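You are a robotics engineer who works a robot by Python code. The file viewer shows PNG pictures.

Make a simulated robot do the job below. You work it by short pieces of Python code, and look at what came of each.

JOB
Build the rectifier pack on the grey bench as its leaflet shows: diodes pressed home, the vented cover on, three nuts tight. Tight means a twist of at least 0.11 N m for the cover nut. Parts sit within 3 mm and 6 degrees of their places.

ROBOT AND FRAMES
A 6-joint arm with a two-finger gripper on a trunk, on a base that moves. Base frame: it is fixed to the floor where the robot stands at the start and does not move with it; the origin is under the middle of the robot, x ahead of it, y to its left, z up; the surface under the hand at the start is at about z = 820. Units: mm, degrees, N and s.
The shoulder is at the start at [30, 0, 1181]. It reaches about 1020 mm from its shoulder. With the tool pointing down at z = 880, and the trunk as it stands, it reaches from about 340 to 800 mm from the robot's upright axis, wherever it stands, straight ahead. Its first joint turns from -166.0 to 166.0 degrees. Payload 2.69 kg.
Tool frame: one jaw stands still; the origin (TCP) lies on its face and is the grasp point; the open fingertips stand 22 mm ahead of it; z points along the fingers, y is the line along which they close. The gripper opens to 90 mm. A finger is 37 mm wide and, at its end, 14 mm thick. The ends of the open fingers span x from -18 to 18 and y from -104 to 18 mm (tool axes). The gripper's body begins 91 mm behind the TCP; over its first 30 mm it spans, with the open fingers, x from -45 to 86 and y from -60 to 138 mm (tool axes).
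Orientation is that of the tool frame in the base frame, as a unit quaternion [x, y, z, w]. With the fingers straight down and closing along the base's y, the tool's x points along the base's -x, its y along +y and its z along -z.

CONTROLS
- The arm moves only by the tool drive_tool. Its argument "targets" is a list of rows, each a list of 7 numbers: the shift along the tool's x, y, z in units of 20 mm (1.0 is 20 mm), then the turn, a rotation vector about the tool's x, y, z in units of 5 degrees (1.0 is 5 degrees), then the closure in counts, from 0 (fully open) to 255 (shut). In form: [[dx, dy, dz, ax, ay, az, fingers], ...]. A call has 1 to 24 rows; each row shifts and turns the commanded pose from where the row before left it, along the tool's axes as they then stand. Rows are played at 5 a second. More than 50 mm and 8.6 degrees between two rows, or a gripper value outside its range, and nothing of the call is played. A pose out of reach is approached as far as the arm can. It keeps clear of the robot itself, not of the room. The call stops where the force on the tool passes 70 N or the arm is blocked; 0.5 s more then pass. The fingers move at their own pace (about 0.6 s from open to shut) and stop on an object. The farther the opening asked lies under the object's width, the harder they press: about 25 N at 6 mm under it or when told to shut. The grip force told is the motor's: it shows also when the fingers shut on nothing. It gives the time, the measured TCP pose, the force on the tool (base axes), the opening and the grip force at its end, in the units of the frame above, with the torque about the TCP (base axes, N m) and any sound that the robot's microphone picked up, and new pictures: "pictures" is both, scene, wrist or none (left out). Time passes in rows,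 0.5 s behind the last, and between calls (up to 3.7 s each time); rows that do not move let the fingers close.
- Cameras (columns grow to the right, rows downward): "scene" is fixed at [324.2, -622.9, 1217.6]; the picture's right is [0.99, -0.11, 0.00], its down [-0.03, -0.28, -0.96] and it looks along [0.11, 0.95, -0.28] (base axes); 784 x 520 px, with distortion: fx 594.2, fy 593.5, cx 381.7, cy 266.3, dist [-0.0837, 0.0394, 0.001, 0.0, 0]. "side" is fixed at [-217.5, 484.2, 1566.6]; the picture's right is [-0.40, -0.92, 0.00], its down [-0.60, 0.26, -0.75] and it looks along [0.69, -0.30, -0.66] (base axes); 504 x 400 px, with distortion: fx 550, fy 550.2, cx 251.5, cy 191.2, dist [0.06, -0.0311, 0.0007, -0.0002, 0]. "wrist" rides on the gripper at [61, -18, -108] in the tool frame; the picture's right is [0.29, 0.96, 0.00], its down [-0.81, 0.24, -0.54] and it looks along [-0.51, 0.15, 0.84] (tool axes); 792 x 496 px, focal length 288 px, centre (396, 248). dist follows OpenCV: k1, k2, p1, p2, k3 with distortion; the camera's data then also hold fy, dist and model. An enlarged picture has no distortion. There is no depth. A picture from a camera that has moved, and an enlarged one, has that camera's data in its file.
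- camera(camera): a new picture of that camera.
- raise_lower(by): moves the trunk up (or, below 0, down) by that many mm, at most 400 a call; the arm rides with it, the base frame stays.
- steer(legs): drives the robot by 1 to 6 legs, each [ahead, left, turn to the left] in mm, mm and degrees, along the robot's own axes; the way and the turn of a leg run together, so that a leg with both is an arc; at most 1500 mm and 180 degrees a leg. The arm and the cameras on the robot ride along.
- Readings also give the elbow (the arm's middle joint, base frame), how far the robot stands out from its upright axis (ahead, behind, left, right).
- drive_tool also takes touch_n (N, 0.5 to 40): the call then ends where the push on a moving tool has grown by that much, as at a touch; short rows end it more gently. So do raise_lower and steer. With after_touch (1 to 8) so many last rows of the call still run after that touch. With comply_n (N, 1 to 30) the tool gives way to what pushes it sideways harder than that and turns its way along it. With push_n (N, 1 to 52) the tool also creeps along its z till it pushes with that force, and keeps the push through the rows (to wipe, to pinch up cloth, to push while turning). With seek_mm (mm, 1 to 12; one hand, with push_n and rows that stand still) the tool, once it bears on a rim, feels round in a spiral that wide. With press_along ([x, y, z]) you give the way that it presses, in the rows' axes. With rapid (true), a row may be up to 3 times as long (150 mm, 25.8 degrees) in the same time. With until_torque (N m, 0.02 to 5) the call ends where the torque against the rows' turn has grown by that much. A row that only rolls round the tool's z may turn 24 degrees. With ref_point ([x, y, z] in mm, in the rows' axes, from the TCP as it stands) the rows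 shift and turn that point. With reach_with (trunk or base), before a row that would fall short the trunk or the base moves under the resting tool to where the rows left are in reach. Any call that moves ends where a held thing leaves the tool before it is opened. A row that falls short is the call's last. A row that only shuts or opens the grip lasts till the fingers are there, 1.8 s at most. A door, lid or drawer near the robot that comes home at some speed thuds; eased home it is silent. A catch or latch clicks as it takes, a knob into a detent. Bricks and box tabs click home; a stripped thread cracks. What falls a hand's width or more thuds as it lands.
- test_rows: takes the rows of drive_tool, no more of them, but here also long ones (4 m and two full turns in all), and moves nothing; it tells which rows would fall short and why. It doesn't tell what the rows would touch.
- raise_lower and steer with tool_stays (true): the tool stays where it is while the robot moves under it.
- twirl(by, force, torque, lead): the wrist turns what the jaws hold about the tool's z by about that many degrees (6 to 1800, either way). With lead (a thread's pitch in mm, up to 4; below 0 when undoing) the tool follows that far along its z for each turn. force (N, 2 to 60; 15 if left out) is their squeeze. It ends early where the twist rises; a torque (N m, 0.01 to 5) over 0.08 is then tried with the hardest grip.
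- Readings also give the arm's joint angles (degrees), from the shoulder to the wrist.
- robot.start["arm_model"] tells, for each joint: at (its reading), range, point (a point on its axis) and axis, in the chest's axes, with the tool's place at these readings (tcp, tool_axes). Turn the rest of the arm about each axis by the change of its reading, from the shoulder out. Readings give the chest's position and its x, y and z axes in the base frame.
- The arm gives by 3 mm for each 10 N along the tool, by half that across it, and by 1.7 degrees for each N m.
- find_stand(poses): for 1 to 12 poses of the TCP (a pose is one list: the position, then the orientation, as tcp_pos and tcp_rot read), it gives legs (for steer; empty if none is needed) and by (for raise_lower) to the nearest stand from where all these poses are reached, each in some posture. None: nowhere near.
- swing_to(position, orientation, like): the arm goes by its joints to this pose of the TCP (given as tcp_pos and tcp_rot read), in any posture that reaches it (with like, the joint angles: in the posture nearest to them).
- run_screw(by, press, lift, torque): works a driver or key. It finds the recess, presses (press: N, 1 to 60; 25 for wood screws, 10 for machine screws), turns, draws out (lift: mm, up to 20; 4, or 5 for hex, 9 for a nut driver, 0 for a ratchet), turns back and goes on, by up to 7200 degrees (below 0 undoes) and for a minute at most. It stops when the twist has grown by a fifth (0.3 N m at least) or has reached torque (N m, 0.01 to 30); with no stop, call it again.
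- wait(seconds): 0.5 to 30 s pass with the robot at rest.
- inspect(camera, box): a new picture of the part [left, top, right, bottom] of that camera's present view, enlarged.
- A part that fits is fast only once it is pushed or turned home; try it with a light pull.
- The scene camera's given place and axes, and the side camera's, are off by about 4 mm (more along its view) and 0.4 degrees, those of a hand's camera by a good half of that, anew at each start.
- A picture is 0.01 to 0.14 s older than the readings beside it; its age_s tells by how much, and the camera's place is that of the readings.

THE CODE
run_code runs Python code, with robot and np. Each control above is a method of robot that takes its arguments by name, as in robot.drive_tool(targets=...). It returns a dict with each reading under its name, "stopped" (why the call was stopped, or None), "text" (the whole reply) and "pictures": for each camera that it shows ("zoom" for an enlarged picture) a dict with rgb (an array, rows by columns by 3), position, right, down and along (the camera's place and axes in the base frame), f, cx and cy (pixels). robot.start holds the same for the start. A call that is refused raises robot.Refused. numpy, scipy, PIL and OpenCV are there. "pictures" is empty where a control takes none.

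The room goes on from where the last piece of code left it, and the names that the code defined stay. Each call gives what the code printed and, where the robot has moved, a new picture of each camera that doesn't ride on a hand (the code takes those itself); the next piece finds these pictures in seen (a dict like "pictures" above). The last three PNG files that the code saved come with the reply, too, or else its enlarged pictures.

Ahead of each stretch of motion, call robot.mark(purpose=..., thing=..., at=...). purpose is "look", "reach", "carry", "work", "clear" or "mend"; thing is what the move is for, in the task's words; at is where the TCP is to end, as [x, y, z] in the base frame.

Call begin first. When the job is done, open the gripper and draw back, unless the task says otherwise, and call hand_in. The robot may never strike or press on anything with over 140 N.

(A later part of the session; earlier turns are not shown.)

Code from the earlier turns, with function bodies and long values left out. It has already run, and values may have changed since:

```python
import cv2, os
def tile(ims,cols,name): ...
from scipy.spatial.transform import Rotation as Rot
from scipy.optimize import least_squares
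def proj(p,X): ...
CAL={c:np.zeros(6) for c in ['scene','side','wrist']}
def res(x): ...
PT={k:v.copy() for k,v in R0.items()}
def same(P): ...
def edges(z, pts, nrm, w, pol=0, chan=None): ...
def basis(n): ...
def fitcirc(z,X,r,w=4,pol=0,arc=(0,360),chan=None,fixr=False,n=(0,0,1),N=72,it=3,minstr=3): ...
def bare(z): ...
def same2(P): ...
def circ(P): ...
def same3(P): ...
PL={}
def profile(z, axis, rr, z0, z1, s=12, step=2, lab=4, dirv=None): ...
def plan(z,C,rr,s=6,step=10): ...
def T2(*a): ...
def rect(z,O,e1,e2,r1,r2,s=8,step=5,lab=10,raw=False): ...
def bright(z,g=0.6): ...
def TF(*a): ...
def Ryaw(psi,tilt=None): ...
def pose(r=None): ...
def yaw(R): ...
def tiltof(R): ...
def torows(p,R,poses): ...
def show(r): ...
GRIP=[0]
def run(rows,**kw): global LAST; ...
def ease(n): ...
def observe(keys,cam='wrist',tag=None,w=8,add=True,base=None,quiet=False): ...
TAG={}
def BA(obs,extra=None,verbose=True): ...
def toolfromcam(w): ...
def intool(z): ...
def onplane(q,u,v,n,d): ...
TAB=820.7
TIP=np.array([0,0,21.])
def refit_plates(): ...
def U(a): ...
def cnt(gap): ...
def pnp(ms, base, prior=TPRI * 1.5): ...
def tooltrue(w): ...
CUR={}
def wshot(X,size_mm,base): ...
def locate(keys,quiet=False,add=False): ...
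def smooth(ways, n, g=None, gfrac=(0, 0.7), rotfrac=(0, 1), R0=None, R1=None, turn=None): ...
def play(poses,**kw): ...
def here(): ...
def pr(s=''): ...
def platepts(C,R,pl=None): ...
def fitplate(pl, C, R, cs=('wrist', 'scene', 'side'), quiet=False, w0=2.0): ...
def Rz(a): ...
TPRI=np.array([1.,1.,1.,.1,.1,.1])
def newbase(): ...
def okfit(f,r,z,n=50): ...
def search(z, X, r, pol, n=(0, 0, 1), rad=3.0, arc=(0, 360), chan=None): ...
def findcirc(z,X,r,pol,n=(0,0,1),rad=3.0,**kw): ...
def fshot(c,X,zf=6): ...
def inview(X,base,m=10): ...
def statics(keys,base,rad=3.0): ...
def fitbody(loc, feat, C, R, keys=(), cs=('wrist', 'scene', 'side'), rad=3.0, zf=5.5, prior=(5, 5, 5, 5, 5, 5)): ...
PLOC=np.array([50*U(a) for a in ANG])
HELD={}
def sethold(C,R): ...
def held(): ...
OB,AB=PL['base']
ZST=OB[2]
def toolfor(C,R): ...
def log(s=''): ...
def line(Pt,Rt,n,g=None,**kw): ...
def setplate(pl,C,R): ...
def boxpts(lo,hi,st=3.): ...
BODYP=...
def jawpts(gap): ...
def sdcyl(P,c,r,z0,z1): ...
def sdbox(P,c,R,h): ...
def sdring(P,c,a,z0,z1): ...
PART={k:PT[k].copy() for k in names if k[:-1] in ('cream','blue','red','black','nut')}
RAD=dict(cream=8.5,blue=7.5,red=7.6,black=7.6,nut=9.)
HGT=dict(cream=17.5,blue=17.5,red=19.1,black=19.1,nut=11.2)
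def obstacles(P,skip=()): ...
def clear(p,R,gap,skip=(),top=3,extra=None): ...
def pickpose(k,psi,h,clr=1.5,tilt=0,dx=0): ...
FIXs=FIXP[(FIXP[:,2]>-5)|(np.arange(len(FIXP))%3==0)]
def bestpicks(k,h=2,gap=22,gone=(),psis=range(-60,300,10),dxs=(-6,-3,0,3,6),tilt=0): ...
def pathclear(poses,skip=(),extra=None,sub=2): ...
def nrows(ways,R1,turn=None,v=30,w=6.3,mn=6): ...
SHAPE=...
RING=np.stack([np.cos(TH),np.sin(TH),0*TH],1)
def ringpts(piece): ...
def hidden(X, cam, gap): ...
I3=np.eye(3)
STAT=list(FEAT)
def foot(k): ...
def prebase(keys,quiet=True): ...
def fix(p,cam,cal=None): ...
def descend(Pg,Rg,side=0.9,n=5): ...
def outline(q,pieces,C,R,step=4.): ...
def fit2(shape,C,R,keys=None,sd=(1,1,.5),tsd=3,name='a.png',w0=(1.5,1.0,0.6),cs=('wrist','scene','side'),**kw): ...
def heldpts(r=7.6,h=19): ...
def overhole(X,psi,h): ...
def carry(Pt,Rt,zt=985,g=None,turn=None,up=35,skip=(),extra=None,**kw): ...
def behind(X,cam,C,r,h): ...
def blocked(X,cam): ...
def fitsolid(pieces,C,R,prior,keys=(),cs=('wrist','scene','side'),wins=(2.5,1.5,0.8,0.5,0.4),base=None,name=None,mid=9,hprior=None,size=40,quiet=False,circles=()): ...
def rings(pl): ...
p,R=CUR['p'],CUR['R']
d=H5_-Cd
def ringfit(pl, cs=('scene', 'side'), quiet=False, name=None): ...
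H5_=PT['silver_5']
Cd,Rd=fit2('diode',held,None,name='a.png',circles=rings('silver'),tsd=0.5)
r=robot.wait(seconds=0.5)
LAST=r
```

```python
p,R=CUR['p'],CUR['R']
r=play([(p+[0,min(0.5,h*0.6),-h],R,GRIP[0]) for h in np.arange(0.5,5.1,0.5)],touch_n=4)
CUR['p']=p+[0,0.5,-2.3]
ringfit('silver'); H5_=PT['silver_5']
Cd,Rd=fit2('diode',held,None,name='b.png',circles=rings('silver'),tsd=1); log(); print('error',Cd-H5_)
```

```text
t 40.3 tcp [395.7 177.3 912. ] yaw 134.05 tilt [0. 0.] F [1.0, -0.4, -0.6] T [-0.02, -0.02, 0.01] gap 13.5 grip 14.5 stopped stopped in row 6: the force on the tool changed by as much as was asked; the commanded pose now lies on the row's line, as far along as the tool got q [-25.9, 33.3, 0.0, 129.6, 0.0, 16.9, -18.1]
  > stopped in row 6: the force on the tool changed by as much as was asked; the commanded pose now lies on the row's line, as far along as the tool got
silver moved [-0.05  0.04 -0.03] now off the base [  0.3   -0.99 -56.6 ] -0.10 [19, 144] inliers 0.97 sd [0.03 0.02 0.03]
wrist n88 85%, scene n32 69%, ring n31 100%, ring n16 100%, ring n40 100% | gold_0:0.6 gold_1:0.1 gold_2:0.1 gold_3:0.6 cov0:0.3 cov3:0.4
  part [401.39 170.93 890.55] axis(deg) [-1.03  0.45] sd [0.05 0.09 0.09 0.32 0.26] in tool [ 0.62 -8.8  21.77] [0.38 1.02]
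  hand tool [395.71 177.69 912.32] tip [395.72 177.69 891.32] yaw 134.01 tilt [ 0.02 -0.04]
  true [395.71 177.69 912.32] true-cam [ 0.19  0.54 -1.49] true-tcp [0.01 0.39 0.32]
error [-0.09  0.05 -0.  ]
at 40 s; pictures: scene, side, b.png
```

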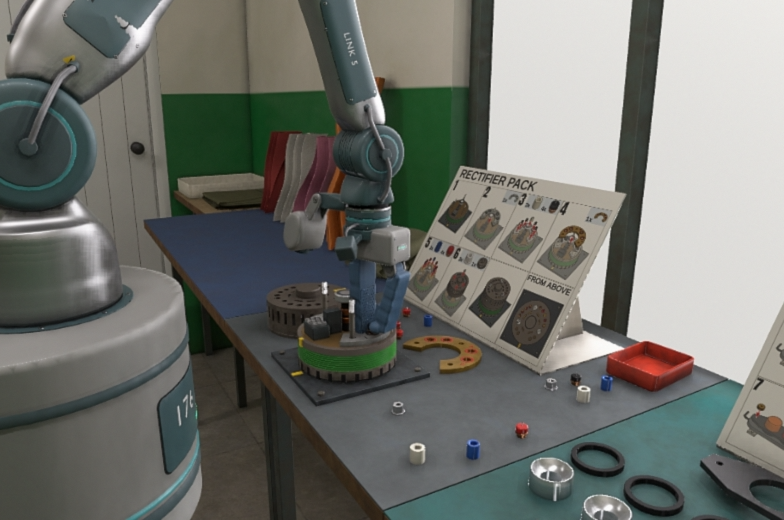

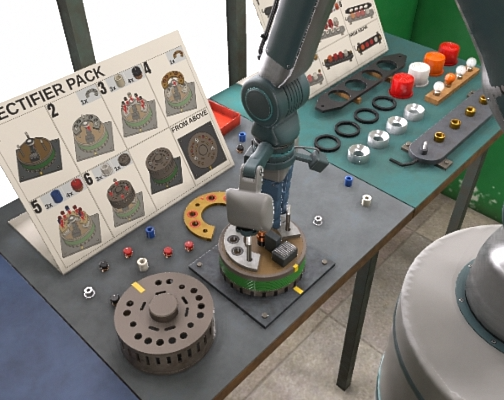

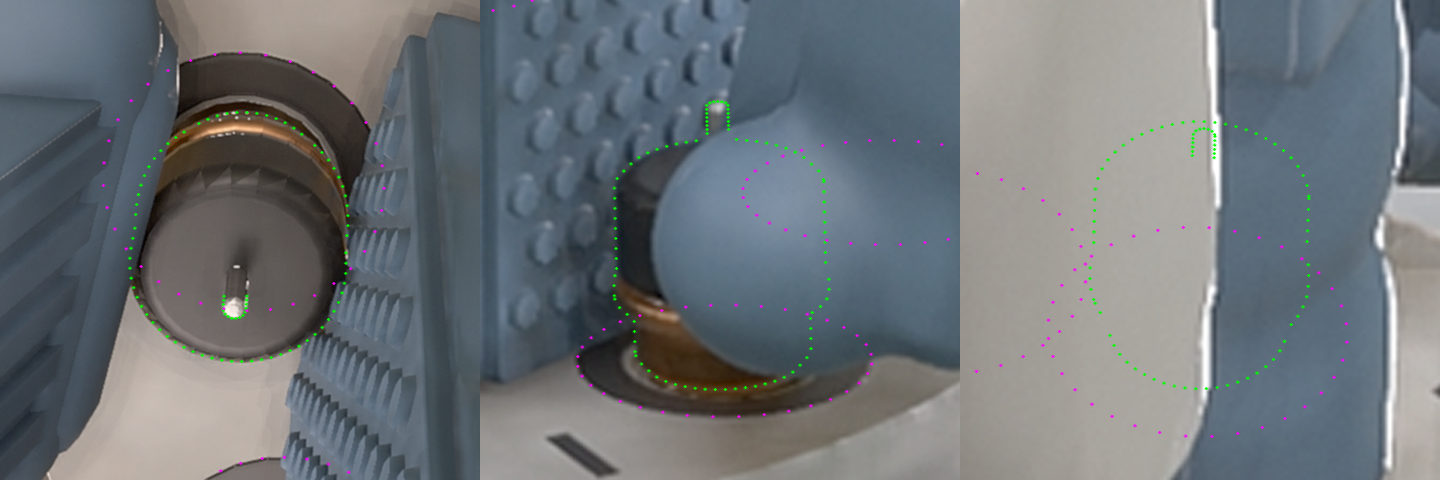

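```python
p,R=CUR['p'],CUR['R']
robot.mark(purpose='work',thing='black diode',at=(p-[0,0,1.5]).tolist())
r=play([(p+[0,0,-h],R,GRIP[0]) for h in (1,2,3,3,3)])
CUR['p']=p+[0,0,-1]
ringfit('silver'); H5_=PT['silver_5']
Cd,Rd=fit2('diode',held,None,name='b.png',circles=rings('silver'),tsd=1); log(); print('error',Cd-H5_)
```

```text
t 41.4 tcp [395.5 177.6 911.6] yaw 134.05 tilt [ 0.04 -0.11] F [-0.9, 0.5, 8.0] T [-0.02, 0.02, 0.02] gap 13.5 grip 14.1 stopped None q [-26.0, 33.5, 0.0, 129.5, -0.2, 16.8, -17.8]
  > mean force: [0.36, -0.33, 8.87]
silver moved [-0.05  0.26 -0.01] now off the base [  0.25  -0.73 -56.6 ] -0.11 [16, 144] inliers 0.96 sd [0.03 0.02 0.03]
wrist n87 89%, scene n30 73%, ring n31 100%, ring n16 100%, ring n41 100% | gold_0:0.7 gold_1:0.1 gold_2:0.1 gold_3:0.6 cov0:0.3 cov3:0.3
  part [401.28 171.19 890.22] axis(deg) [-1.21  0.84] sd [0.05 0.08 0.08 0.3  0.27] in tool [ 0.68 -8.89 21.69] [0.21 1.35]
  hand tool [395.54 178.07 911.89] tip [395.59 178.06 890.89] yaw 133.99 tilt [ 0.1  -0.08]
  true [395.54 178.07 911.89] true-cam [ 0.16  0.6  -1.43] true-tcp [0.04 0.47 0.29]
error [-0.15  0.05 -0.34]
at 41 s; pictures: scene, side, b.png
```

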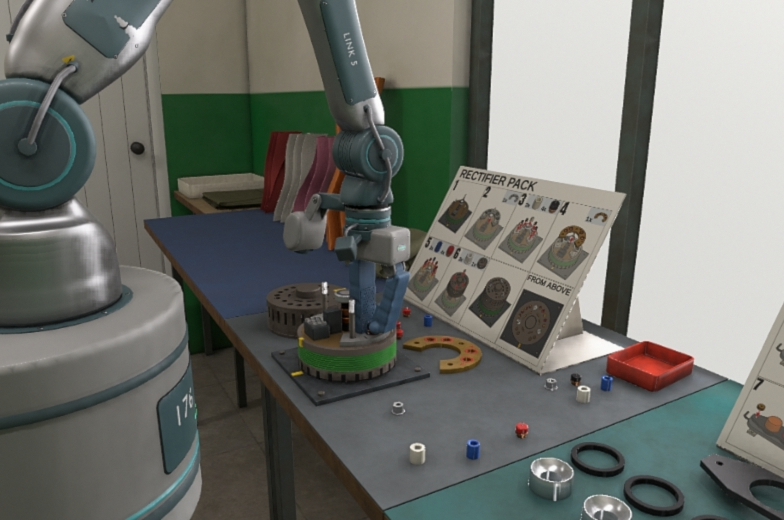

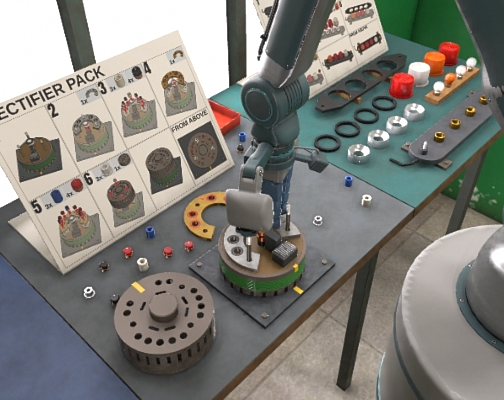

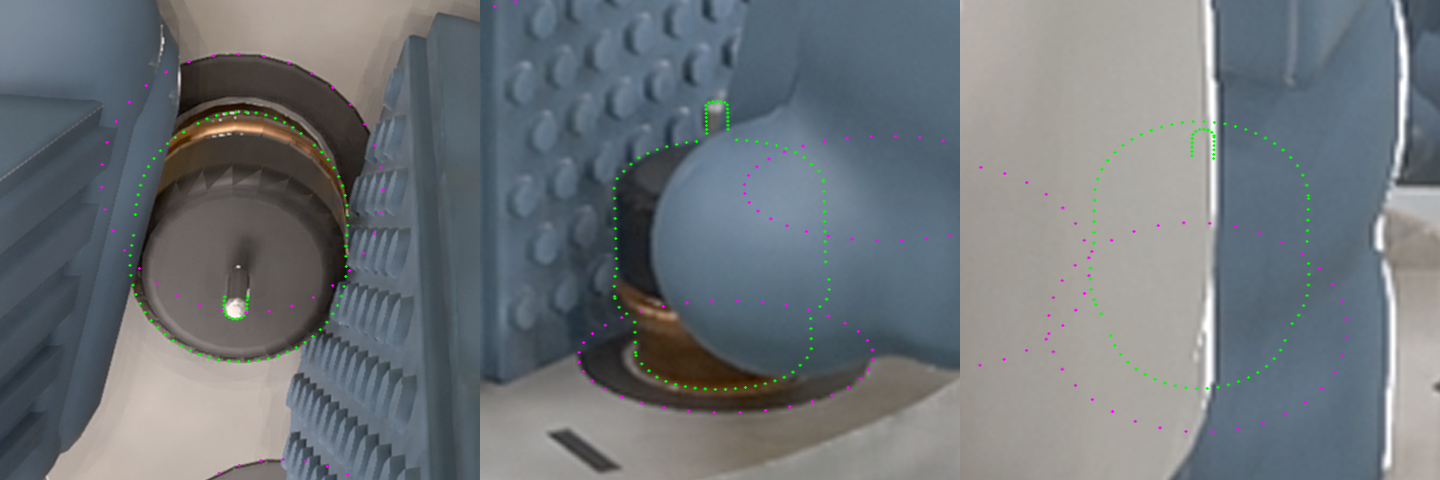

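```python
p,R=CUR['p'],CUR['R']; y=R[:,1]; u=np.array([0,0,2.6])   # the commanded pose lies 2.6 mm under the true one
g=cnt(21)
r=play([(p+u,R,GRIP[0]),(p+u,R,g),(p+u,R,g),(p+u+0.8*y+[0,0,1],R,g),(p+u+0.8*y+[0,0,8],R,g),(p+u+0.8*y+[0,0,15.5],R,g)])
CUR['p']=CUR['p']-u
ringfit('silver'); H5_=PT['silver_5']
Cd,Rd=fit2('diode',H5_-[0,0,1],I3,name='b.png',circles=rings('silver'),tsd=2,sd=(.5,.5,2)); log(); print('error',Cd-H5_)
```

```text
t 43.5 tcp [396.4 177.6 928. ] yaw 134.41 tilt [0.21 0.09] F [-0.3, -0.6, -0.2] T [-0.01, -0.01, 0.03] gap 20.5 grip 0.2 stopped None q [-26.1, 31.1, 0.0, 129.7, -0.2, 19.0, -18.1]
silver moved [ 0.11 -0.2   0.09] now off the base [  0.36  -0.93 -56.6 ] -0.02 [72, 146] inliers 0.95 sd [0.02 0.02 0.02]
wrist n128 89%, scene n63 57%, ring n36 100%, ring n48 100%, ring n39 97% | gold_0:0.5 gold_1:0.3 gold_2:0.2 gold_3:0.7 cov0:0.3 cov3:0.3
  part [401.59 171.07 890.09] axis(deg) [-1.18  0.81] sd [0.04 0.07 0.06 0.29 0.24] in tool [  0.96 -10.23  37.83] [0.28 1.34]
  hand tool [395.08 179.09 927.91] tip [395.1  179.06 906.91] yaw 134.49 tilt [0.08 0.01]
  true [395.08 179.09 927.91] true-cam [ 0.45 -0.4   0.49] true-tcp [-1.32  1.49 -0.09]
error [ 0.01  0.09 -0.46]
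at 43 s; pictures: scene, side, b.png
```

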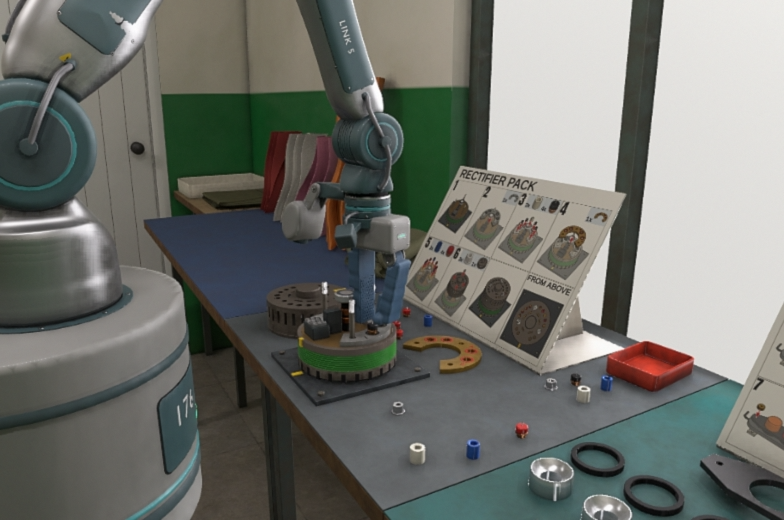

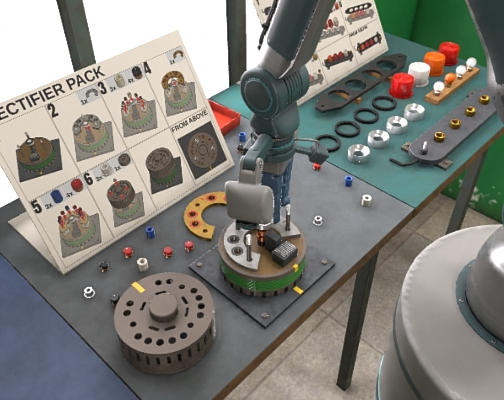

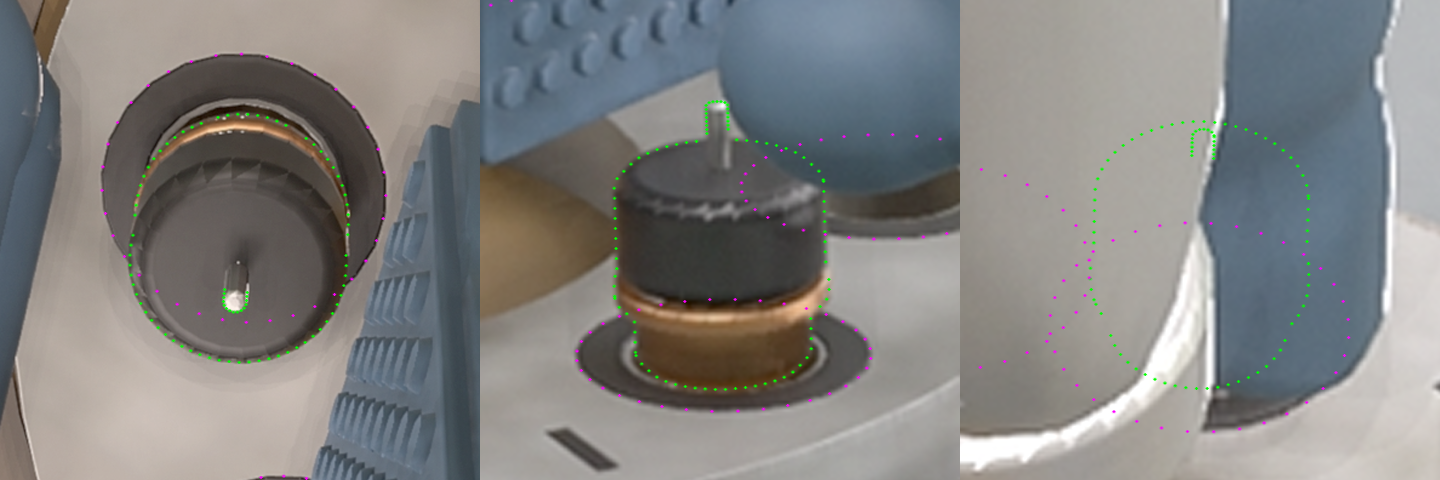

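```python
def presspose(Cd,psi,dx=0,h=1.5):
    R=Ryaw(psi); return Cd+[0,0,14.1+h]-R@np.array([dx,-3.4,21.3]),R
Pp,Rp=presspose(Cd,134.3)
robot.mark(purpose='work',thing='black diode',at=(Pp-[0,0,6]).tolist())
r=line(Pp,Rp,3)
b=prebase(STAT); pr(); print('diode in tool',(Cd-CUR['p'])@CUR['R'])
p,R=CUR['p'],CUR['R']
r=play([(p+[0,0,-h],R,GRIP[0]) for h in np.arange(1.2,22,1.2)],touch_n=30)
CUR['p']=p-[0,0,6]
b=prebase(STAT); pr()
tile([bright(wshot(Cd+[0,0,5],45,b)),bright(fshot('scene',Cd+[0,0,5]))],2,'a.png')
```

```text
t 44.4 tcp [398.6 174.1 927.2] yaw 134.16 tilt [0.21 0.09] F [-0.1, -0.4, -0.1] T [0.03, -0.01, -0.01] gap 20.5 grip 0.2 stopped None q [-25.3, 31.3, 0.0, 129.5, -0.3, 19.1, -18.5]
 tool [398.72 173.88 927.19] tip [398.71 173.84 906.19] yaw 134.02 tilt [0.06 0.1 ]
diode in tool [-0.18 -3.98 37.1 ]
t 47.9 tcp [400.2 173.5 921.6] yaw 134.16 tilt [ 0.15 -0.06] F [1.8, 0.1, 4.3] T [0.08, -0.06, 0.0] gap 20.5 grip 0.1 stopped stopped in row 15: the force on the tool changed by as much as was asked; the commanded pose now lies on the row's line, as far along as the tool got q [-25.2, 32.2, 0.0, 129.3, -0.3, 18.3, -18.6]
  > heard: snap
  > stopped in row 15: the force on the tool changed by as much as was asked; the commanded pose now lies on the row's line, as far along as the tool got
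 tool [399.73 173.86 921.31] tip [399.75 173.84 900.31] yaw 134.03 tilt [0.09 0.01]
at 48 s; pictures: scene, side, a.png
```

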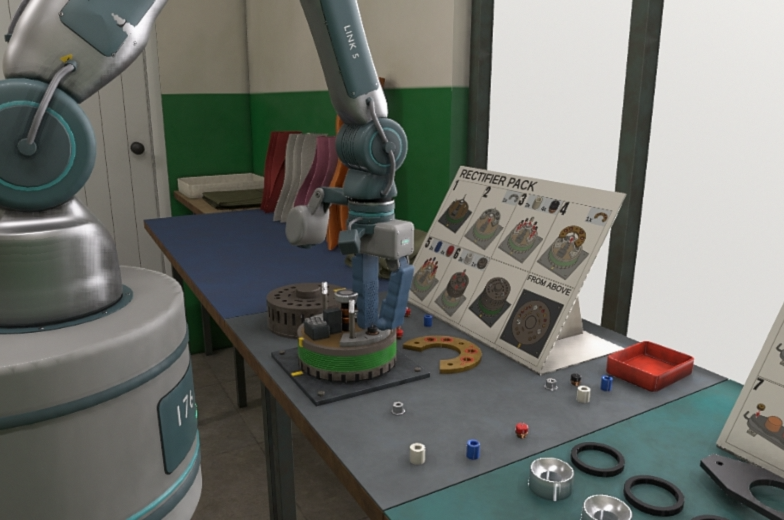

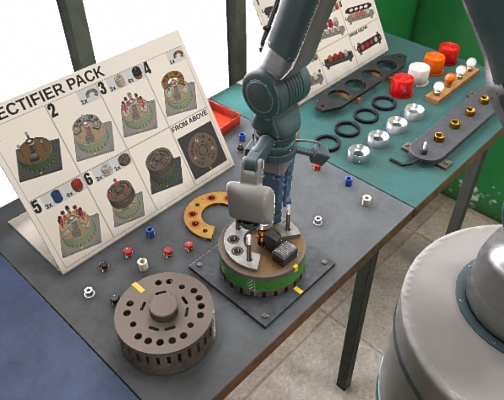

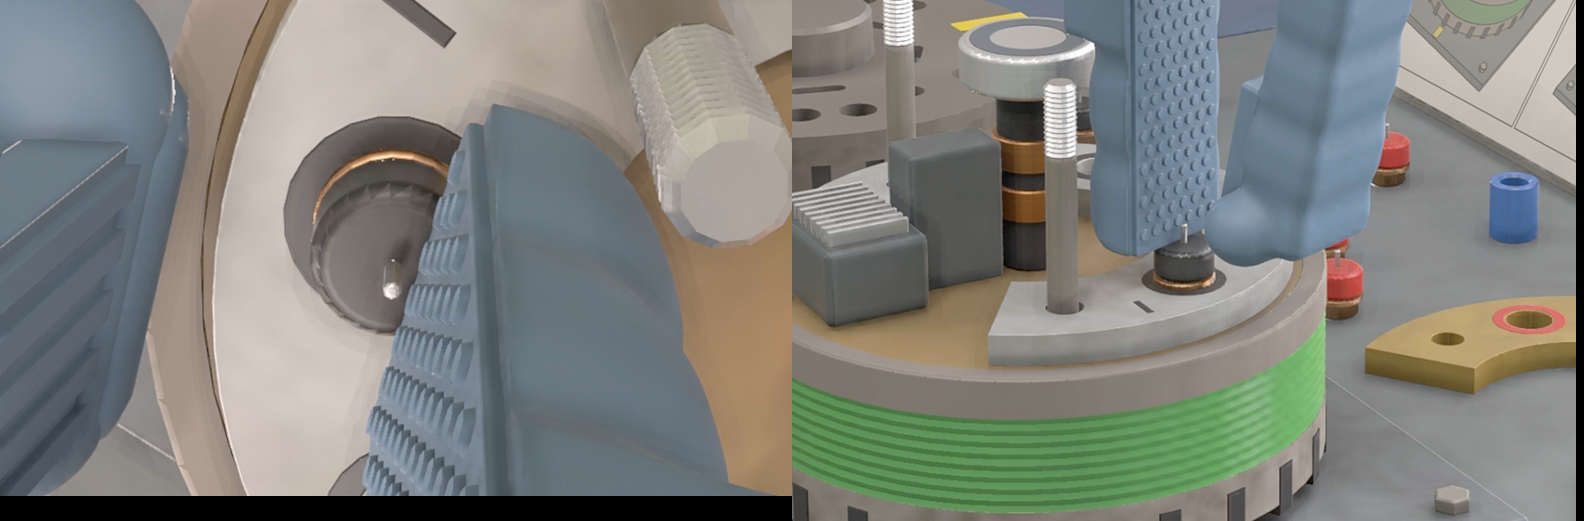

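```python
def seat(k,pl,i,quiet=False):
    ringfit(pl); H=PT[f'{pl}_{i}']
    C,R=fit2('diode',H-[0,0,5],I3,name='s.png',circles=rings(pl),tsd=1,sd=(.3,.3,1),w0=(0.8,0.6)); print('SEATED',k,C-H); PART[k]=np.r_[H[:2],H[2]-5+19.1]
seat('black1','silver',5)
def kind(k): return 'diode' if k[:-1] in ('red','black') else k[:-1]
def pickpose(k,psi,h,clr=0.3,tilt=0,dx=0):
    R=Ryaw(psi,(tilt,0,0)); r={'nut':6.5,'red':7.5,'black':7.5}.get(k[:-1],RAD[k[:-1]]); T=PART[k]+U(psi)*(r+1.3+clr)-dx*R[:,0]; T[2]=TAB+h; return T-R@TIP,R
def travel(Pt,Rt,g=None,turn=None,skip=(),extra=None,zt=985,need=5,v=36,**kw):
    # out of the present place straight up, over the top and straight down into the new one
    p=CUR['p']; d=(Pt-p)*[1,1,0]; best=None
    for k1,k2,dz in [(0.5,0.5,0),(0.8,0.8,0),(1,1,0),(1,1,15),(1.2,1.2,30),(1.3,1.3,55)]:
        z=max(zt,p[2]+5,Pt[2]+5)+dz; h1=max(10,(z-p[2])*k1); h2=max(12,(z-Pt[2])*k2)
        ways=[p,p+[0,0,h1*.5],p+[0,0,h1]+0.03*d,np.r_[(p+0.5*d)[:2],max(z+8,(p[2]+h1+Pt[2]+h2)/2)],Pt+[0,0,h2]-0.03*d,Pt+[0,0,h2*.5],Pt]
        n=nrows(ways,Rt,turn,v=v); f1=min(0.3,h1*0.8/(h1+h2+np.linalg.norm(d))) if p[2]<965 and np.linalg.norm(p[:2]-OB[:2])<90 else 0.08
        n=max(n,int(np.ceil(abs((yaw(Rt)-yaw(CUR['R'])+180)%360-180 if turn is None else turn)/6.3/(0.92-f1))))
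        poses=smooth(ways,n,g=g,R0=CUR['R'],R1=Rt,turn=turn,**{'rotfrac':(f1,0.92),'gfrac':(0.35,0.45),**kw})
        c0={(a,b):w for w,a,b in clear(p,CUR['R'],max(13,90.4-0.351*GRIP[0]),skip,top=12,extra=extra)}; c1={(a,b):w for w,a,b in clear(Pt,Rt,max(13,90.4-0.351*poses[-1][2]),skip,top=12,extra=extra)}
        c=pathclear(poses,skip,extra,top=12); bad=[w for w in c if w[0]<min(need,c0.get((w[2],w[3]),99)-0.6,c1.get((w[2],w[3]),99)-0.6)]
        if not bad: break
    print(len(poses),'rows',(k1,dz),c[:4]); assert not bad,bad
    t=robot.test_rows(targets=torows(CUR['p'],CUR['R'],poses)[:24])['text']; assert 'every row is in reach' in t,t
    return poses
def pathclear(poses,skip=(),extra=None,sub=2,top=4):
    prev=(CUR['p'],CUR['R'],GRIP[0]); worst={}
    for i,(q,Q,g) in enumerate(poses):
        for s in np.arange(1,sub+1)/sub:
            p=prev[0]+(q-prev[0])*s; R=prev[1]@Rot.from_rotvec(Rot.from_matrix(prev[1].T@Q).as_rotvec()*s).as_matrix(); gap=max(90.4-0.351*g,13)
            for n,P in [('fix',FIXs[::3]),('jaw',jawpts(gap)[::4]),('body',BODYP[::2])]+([('held',extra)] if extra is not None else []):
                for m,v in obstacles(p+P@R.T,skip).items():
                    if v<worst.get((n,m),(99,))[0]: worst[n,m]=(round(v,1),i,n,m)
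        prev=(q,Q,g)
    return sorted(worst.values())[:top]
NAME=dict(black='black diode',red='red diode',cream='cream spacer',blue='blue sleeve',nut='nut')
def hover(k,psi,dx=0,h=2.0,gap=22,turn=None,hh=25,**kw):
    Pg,Rg=pickpose(k,psi,h,dx=dx); print('at pick',clear(Pg,Rg,gap,(k,)))
    poses=travel(Pg+[0,0,hh],Rg,g=cnt(gap) if abs(cnt(gap)-GRIP[0])>9 else None,turn=turn,**kw)
    robot.mark(purpose='reach',thing=NAME[k[:-1]],at=Pg.tolist()); r=play(poses); assert not r['stopped']
    C,R=fit2(kind(k),foot(k),I3,sd=(.3,.3,.1),tsd=0.05,name='a.png',w0=(2.5,1.5,0.9,0.6)); print('  moved',C-foot(k),'off aim',CUR['p']-Pg-[0,0,hh]); PART[k][:2]=C[:2]
hover('black4',148,dx=0)
```

```text
silver moved [-0.09 -0.07 -0.08] now off the base [  0.27  -1.   -56.6 ] -0.10 [48, 145] inliers 0.97 sd [0.02 0.02 0.03]
wrist n82 70%, scene n47 55%, ring n17 100%, ring n31 100%, ring n53 100% | gold_0:0.4 gold_1:0.1 gold_2:0.2 gold_3:0.5 gold_4:0.1 bearing:0.2 cov0:0.4 cov3:0.2
  part [401.62 171.78 885.62] axis(deg) [-0.56 -2.34] sd [0.06 0.08 0.09 0.3  0.25] in tool [ 0.1  -2.8  35.65] [ 2.04 -1.37]
  hand tool [399.72 173.91 921.27] tip [399.73 173.88 900.27] yaw 134.02 tilt [0.08 0.01]
SEATED black1 [ 0.17  0.91 -4.93]
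at pick [(6.0, 'fix', 'cover'), (20.0, 'jaw', 'nut3'), (24.1, 'jaw', 'cover')]
14 rows (1, 15) [(2.8, 0, 'fix', 'black1'), (6.8, 2, 'fix', 'bearing'), (7.3, 12, 'fix', 'cover'), (9.3, 0, 'fix', 'studB')]
Traceback (most recent call last):
  File "code44", line 40, in <module>
    hover('black4',148,dx=0)
    ~~~~~^^^^^^^^^^^^^^^^^^^
  File "code44", line 38, in hover
    robot.mark(purpose='reach',thing=NAME[k[:-1]],at=Pg.tolist()); r=play(poses); assert not r['stopped']
                                                                     ~~~~^^^^^^^
  File "code17", line 61, in play
    r=run(rows[i:i+24],**kw)
  File "code13", line 6, in run
    r=robot.drive_tool(targets=rows,**kw); LAST=r; GRIP[0]=rows[-1][6]; return r
Refused: row 7 steps farther than a row can; nothing moved
at 48 s; pictures: scene, side, s.png
```

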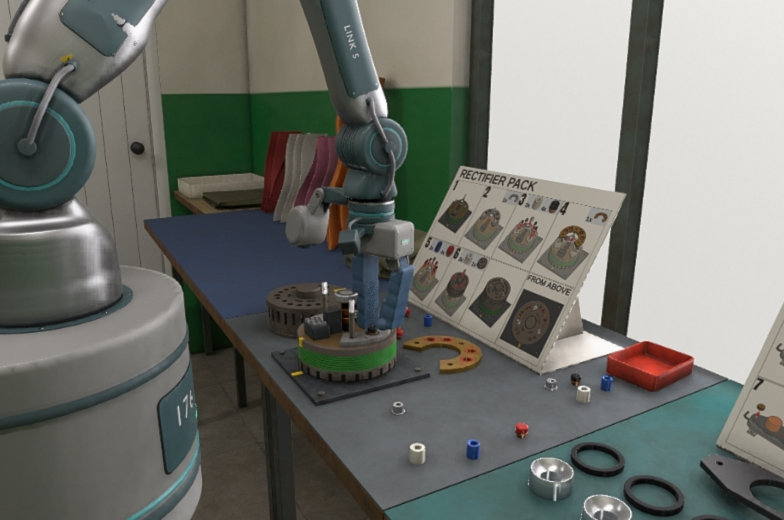

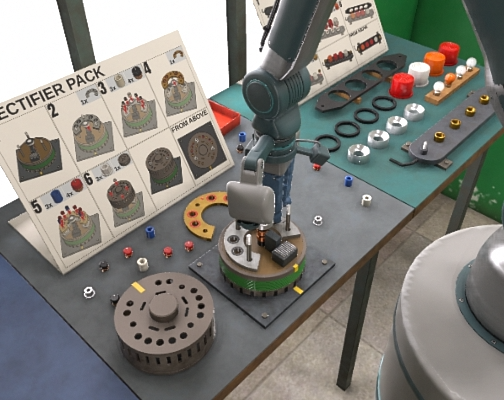

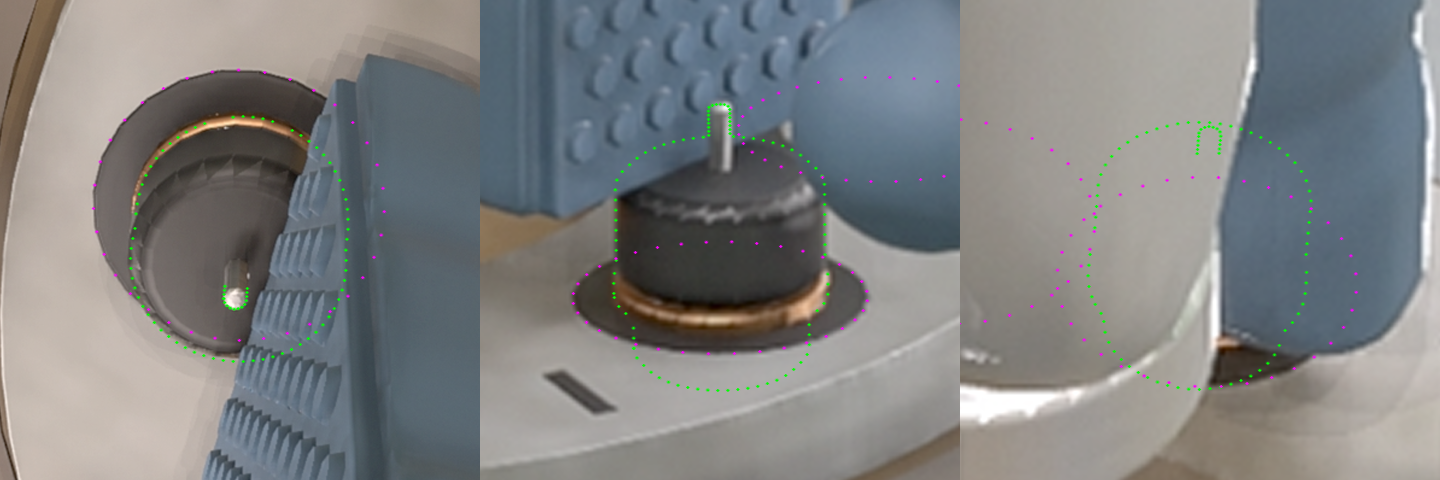

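```python
SHAPE['seated']=SHAPE['diode'][1:]
def seat(k,pl,i):
    ringfit(pl); H=PT[f'{pl}_{i}']
    C,R=fit2('seated',H-[0,0,5],I3,name='s.png',circles=rings(pl),tsd=0.5,sd=(.3,.3,1),w0=(0.8,0.6)); print('SEATED',k,C-H); PART[k]=np.r_[H[:2],H[2]-5+19.1]
hover('black4',148,dx=0,v=29)
```

```text
at pick [(6.0, 'fix', 'cover'), (20.0, 'jaw', 'nut3'), (24.1, 'jaw', 'cover')]
16 rows (1, 0) [(2.0, 0, 'fix', 'black1'), (5.3, 2, 'fix', 'bearing'), (7.3, 13, 'fix', 'cover'), (9.3, 0, 'fix', 'studB')]
t 51.7 tcp [386.5 464.7 868.4] yaw 147.90 tilt [-0.51 -0.02] F [-0.4, 0.8, 0.8] T [0.01, -0.02, 0.0] gap 20.5 grip 0.0 stopped None q [-52.5, 51.9, 0.0, 94.8, 0.8, 33.2, -6.2]
wrist n121 78%, scene n64 50% | cov6:0.2
  part [394.58 461.71 820.82] axis(deg) [-0.   -0.02] sd [0.04 0.16 0.06 0.05 0.05] in tool [ -1.27 -10.07  47.86] [0.02 0.44]
  hand tool [385.69 465.76 868.76] tip [385.55 465.85 847.76] yaw 148.02 tilt [-0.45 -0.  ]
  moved [-0.09  0.34 -0.01] off aim [-1.26 -0.44  0.06]
at 52 s; pictures: scene, side, a.png
```

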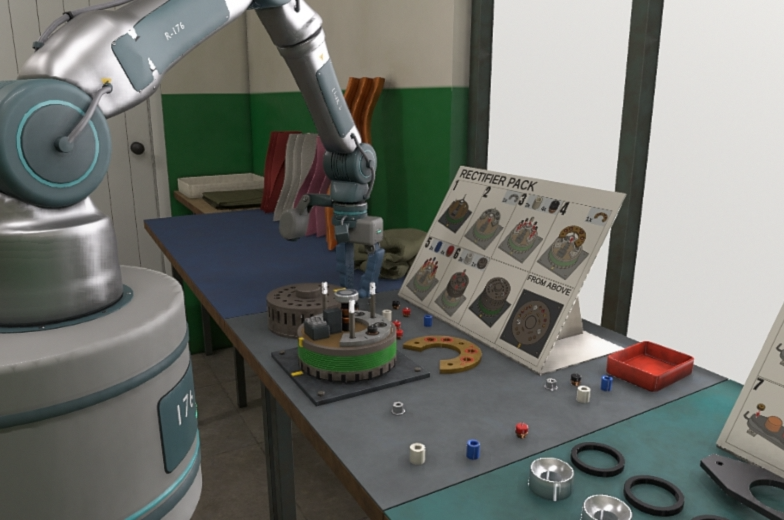

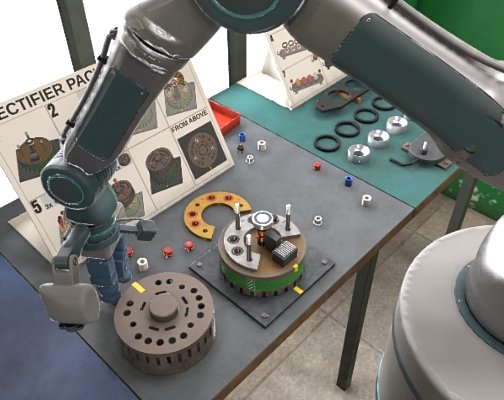

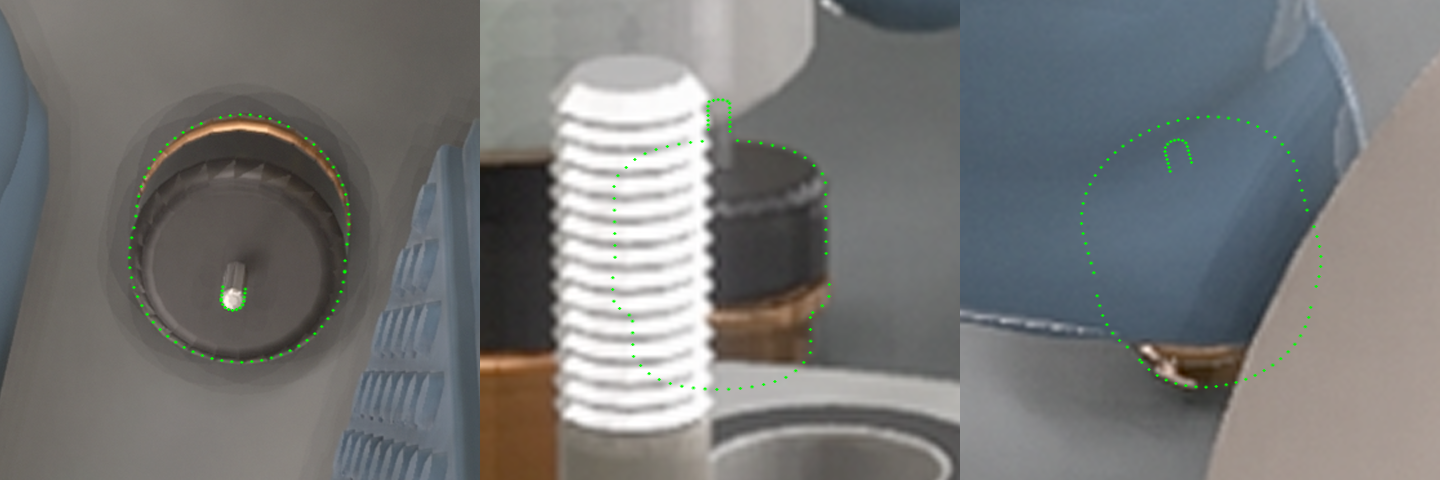

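```python
def grasp(k,psi,dx=0,h=1.8,gap=11,cs=('wrist','scene','side'),tilt=0):
    Pg,Rg=pickpose(k,psi,h,dx=dx,tilt=tilt); r=play(descend(Pg,Rg,side=0.7)); assert not r['stopped']
    C,R=fit2(kind(k),foot(k),I3,sd=(.4,.4,.05),tsd=0.1,name='a.png',cs=cs); p,Rt=CUR['p'],CUR['R']; PART[k][:2]=C[:2]
    Pg,_=pickpose(k,yaw(Rt),h,dx=dx,tilt=tilt,clr=0.1); e=(Pg-p)@Rt; print('  to go (tool)',e); assert np.abs(e).max()<2.5
    e[0]=0; e[1]=min(e[1],0) if e[1]<-0.4 else 0; e[2]=e[2] if abs(e[2])>0.4 else 0; q=p+Rt@e
    r=play(([(q,Rt,GRIP[0])] if np.abs(e).max()>0 else [])+[(q,Rt,cnt(gap))]*3)
    C,R=fit2(kind(k),C,I3,sd=(.7,.7,.1),tsd=1.5,name='b.png',cs=cs); sethold(C,R); return C,R
Cd,Rd=grasp('black4',148,cs=('wrist',))
```

```text
t 53.0 tcp [387.2 467.5 843.8] yaw 147.90 tilt [-0.04 -0.16] F [-0.6, -0.6, -1.1] T [0.0, 0.02, 0.04] gap 20.5 grip 0.1 stopped None q [-52.6, 54.8, 0.0, 93.8, 0.1, 31.1, -5.4]
wrist n129 84% | cov6:0.1
  part [395.44 461.72 820.81] axis(deg) [ 0.02 -0.07] sd [0.24 0.19 0.05 0.1  0.09] in tool [ 0.17 -9.09 22.89] [-0.1  -0.06]
  hand tool [387.78 466.63 843.7 ] tip [387.81 466.68 822.7 ] yaw 148.02 tilt [ 0.01 -0.15]
  to go (tool) [ 0.11 -0.2   0.2 ]
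t 54.0 tcp [387.5 467.5 844.2] yaw 147.90 tilt [ 0.47 -0.13] F [0.0, 0.0, 0.9] T [0.01, -0.02, 0.02] gap 13.1 grip 14.1 stopped None q [-52.8, 54.8, 0.0, 93.8, -0.8, 31.0, -4.5]
  > mean force: [0.36, -0.23, 0.6]
wrist n84 81% | cov6:0.0
  part [395.18 462.06 820.8 ] axis(deg) [-1.05 -0.19] sd [0.37 0.22 0.1  0.33 0.36] in tool [ 0.31 -8.7  23.04] [0.39 0.43]
  hand tool [387.78 466.9  843.79] tip [387.96 466.93 822.79] yaw 147.99 tilt [ 0.36 -0.33]
  in tool [ 0.31 -8.7  23.04] rot [-122.     -0.39    0.43]
at 54 s; pictures: scene, side, a.png, b.png
```

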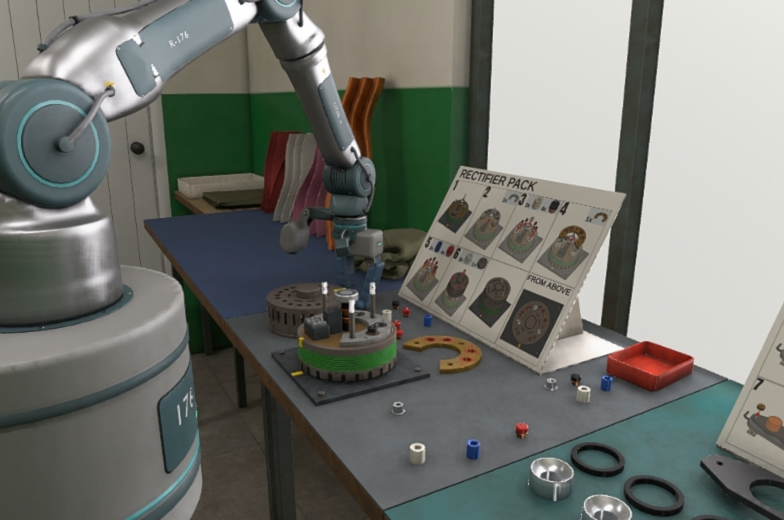

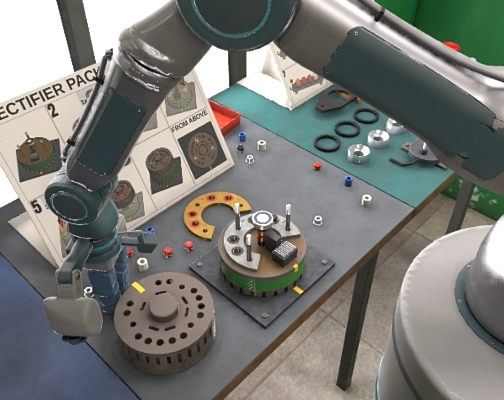

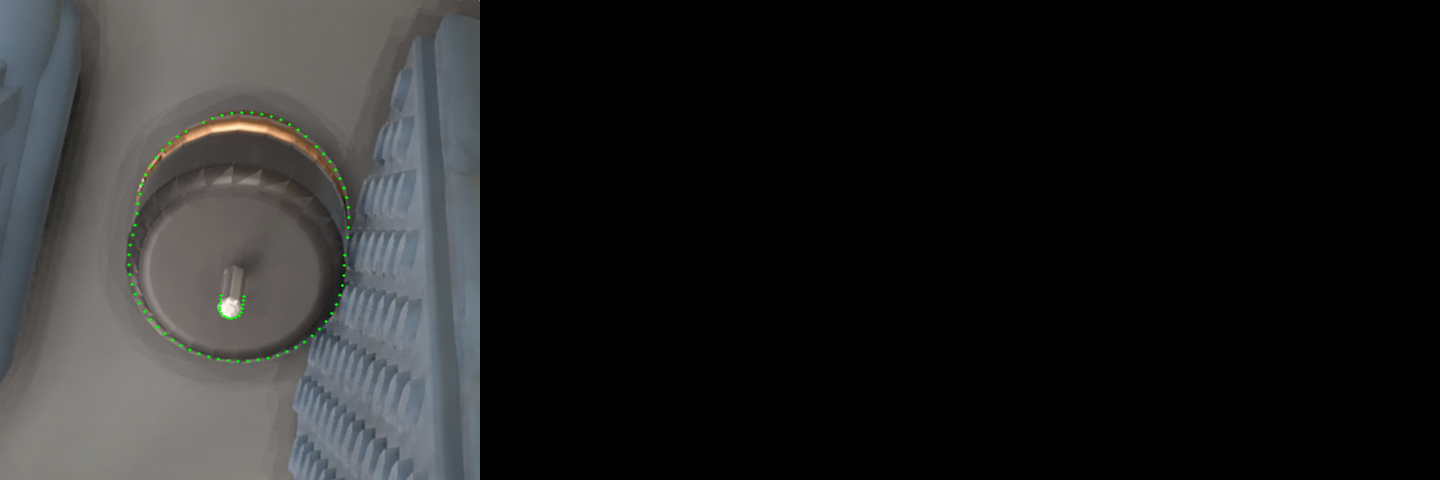

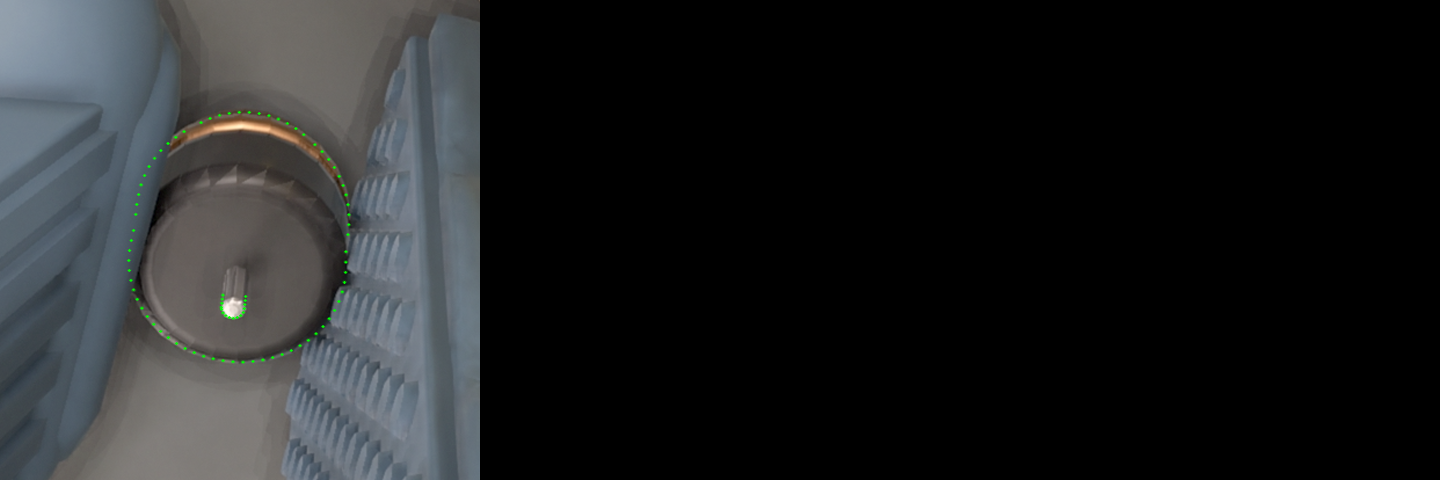

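```python
def bring(k,X,psi,pl,hi,lo=3.2,turn=None,cs=('wrist','scene','side'),**kw):
    HELD['R']=Ryaw(0).T; r_=RAD[k[:-1]]
    Pl,Rt=overhole(X,psi,0); print('at place',clear(Pl,Rt,2*r_-1,(k,pl)))
    poses=travel(Pl+[0,0,hi],Rt,skip=(k,),extra=heldpts(r_),turn=turn,v=29,**kw)
    robot.mark(purpose='carry',thing=NAME[k[:-1]],at=Pl.tolist()); r=play(poses); assert not r['stopped'] and r['finger_gap']>10.5
    PART.pop(k); C,R=fit2(kind(k),held,None,name='a.png',circles=rings(pl),tsd=1.5,cs=cs,w0=(2,1.2,0.7)); print('  error',C-X); HELD['c']=(C-CUR['p'])@CUR['R']; HELD['R']=CUR['R'].T
    return C,R
def setdiode(k,pl,i,psi,turn=None,cs=('wrist','scene','side'),**kw):
    H=PT[f'{pl}_{i}']; C,R=bring(k,H,psi,pl,948-H[2],turn=turn,cs=cs,**kw); assert np.hypot(*(C-H)[:2])<5 and np.degrees(np.hypot(*R[:2,2]))<4
    Pt,Rt=overhole(H,psi,3.2); p=CUR['p']; n=6 if p[2]-Pt[2]>40 else 4
    poses=[(np.r_[(p+(Pt-p)*min(1,(j+1)/2))[:2],p[2]+(Pt[2]-p[2])*s],Rt,GRIP[0]) for j,s in enumerate(ease(n))]
    r=play(poses); ringfit(pl); H=PT[f'{pl}_{i}']
    C,R=fit2('diode',held,None,name='a.png',circles=rings(pl),tsd=0.7,cs=cs); d=H-C; print('  error',-d); assert np.hypot(*d[:2])<1.6 and 1.5<-d[2]<5.5
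    HELD['c']=(C-CUR['p'])@CUR['R']; HELD['R']=CUR['R'].T; p,Rt=CUR['p'],CUR['R']; depth=HELD['c'][2]-21.3
    hs=np.r_[0.4,np.arange(1.2,-d[2]+depth+2.6,0.8)]
    r=play([(p+[d[0],d[1],-h],Rt,GRIP[0]) for h in hs],touch_n=7)
    CUR['p']=p+d-[0,0,depth]; ringfit(pl); H=PT[f'{pl}_{i}']
    C,R=fit2('diode',held,None,name='b.png',circles=rings(pl),tsd=1,cs=cs); print('  error',C-H)
    return C,R
Cd,Rd=setdiode('black4','silver',4,174.5)
```

```text
at place [(2.6, 'fix', 'bearing'), (6.4, 'fix', 'black1'), (8.7, 'fix', 'studA')]
14 rows (0.8, 0) [(6.7, 2, 'fix', 'cover'), (9.2, 13, 'fix', 'bearing'), (9.5, 13, 'fix', 'studA'), (12.6, 11, 'held', 'studA')]
t 57.2 tcp [408.1 201.2 971.1] yaw 174.41 tilt [-0.56  0.11] F [-0.6, 0.2, 0.6] T [0.03, -0.03, 0.02] gap 12.9 grip 12.2 stopped None q [-28.0, 27.0, 0.0, 125.6, 0.3, 27.7, -56.7]
wrist n94 96%, scene n77 66%, ring n0 0%, ring n56 100%, ring n72 100%, ring n33 100% | silver_4:0.1 silver_5:0.1 gold_3:0.4 gold_4:0.5 gold_5:0.4 gold_6:0.6 bearing:0.4
  part [415.59 199.18 947.04] axis(deg) [-1.66 -0.05] sd [0.05 0.07 0.05 0.27 0.2 ] in tool [ 0.75 -9.16 23.4 ] [0.4  2.11]
  hand tool [406.75 200.88 970.51] tip [406.57 200.83 949.51] yaw 174.44 tilt [-0.46  0.19]
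  error [-0.57 -2.56 56.48]
t 58.9 tcp [408.6 206.  919. ] yaw 174.41 tilt [-0.07  0.25] F [0.3, -0.3, 0.2] T [-0.04, 0.01, 0.0] gap 12.9 grip 11.9 stopped None q [-28.6, 34.1, 0.0, 125.4, -0.5, 20.4, -55.3]
silver moved [-0.01  0.03  0.01] now off the base [  0.26  -0.98 -56.6 ] -0.09 [110, 144] inliers 0.96 sd [0.02 0.02 0.02]
wrist n91 86%, scene n69 77%, ring n17 100%, ring n60 100%, ring n42 100% | silver_5:0.3 gold_3:0.5 gold_4:0.6 gold_5:0.8
  part [416.48 203.19 894.35] axis(deg) [-2.09  0.18] sd [0.04 0.07 0.04 0.26 0.18] in tool [ 0.65 -9.09 23.7 ] [0.21 2.13]
  hand tool [407.52 204.8  918.05] tip [407.5  204.73 897.05] yaw 174.38 tilt [-0.04  0.18]
  error [0.33 1.41 3.79]
t 61.4 tcp [408.8 203.9 914.4] yaw 174.41 tilt [-0.07  0.25] F [0.6, 0.0, 1.2] T [0.01, 0.05, 0.0] gap 12.9 grip 12.4 stopped stopped in row 10: the force on the tool changed by as much as was asked; the commanded pose now lies on the row's line, as far along as the tool got q [-28.5, 34.7, 0.0, 125.5, -0.6, 19.7, -55.4]
  > stopped in row 10: the force on the tool changed by as much as was asked; the commanded pose now lies on the row's line, as far along as the tool got
silver moved [0.1  0.04 0.02] now off the base [  0.36  -0.93 -56.6 ] -0.07 [108, 144] inliers 0.92 sd [0.02 0.02 0.02]
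wrist n84 80%, scene n69 62%, ring n15 100%, ring n57 100%, ring n40 100% | silver_5:0.4 gold_3:0.3 gold_4:0.6 gold_5:0.7 gold_6:2.0
  part [415.97 201.83 889.91] axis(deg) [-1.75  0.26] sd [0.06 0.07 0.05 0.28 0.23] in tool [ 0.68 -8.95 23.73] [0.09 1.76]
  hand tool [407.14 203.45 913.64] tip [407.14 203.39 892.64] yaw 174.39 tilt [-0.    0.18]
  error [-0.28 -0.02 -0.65]
at 61 s; pictures: scene, side, a.png, b.png
```

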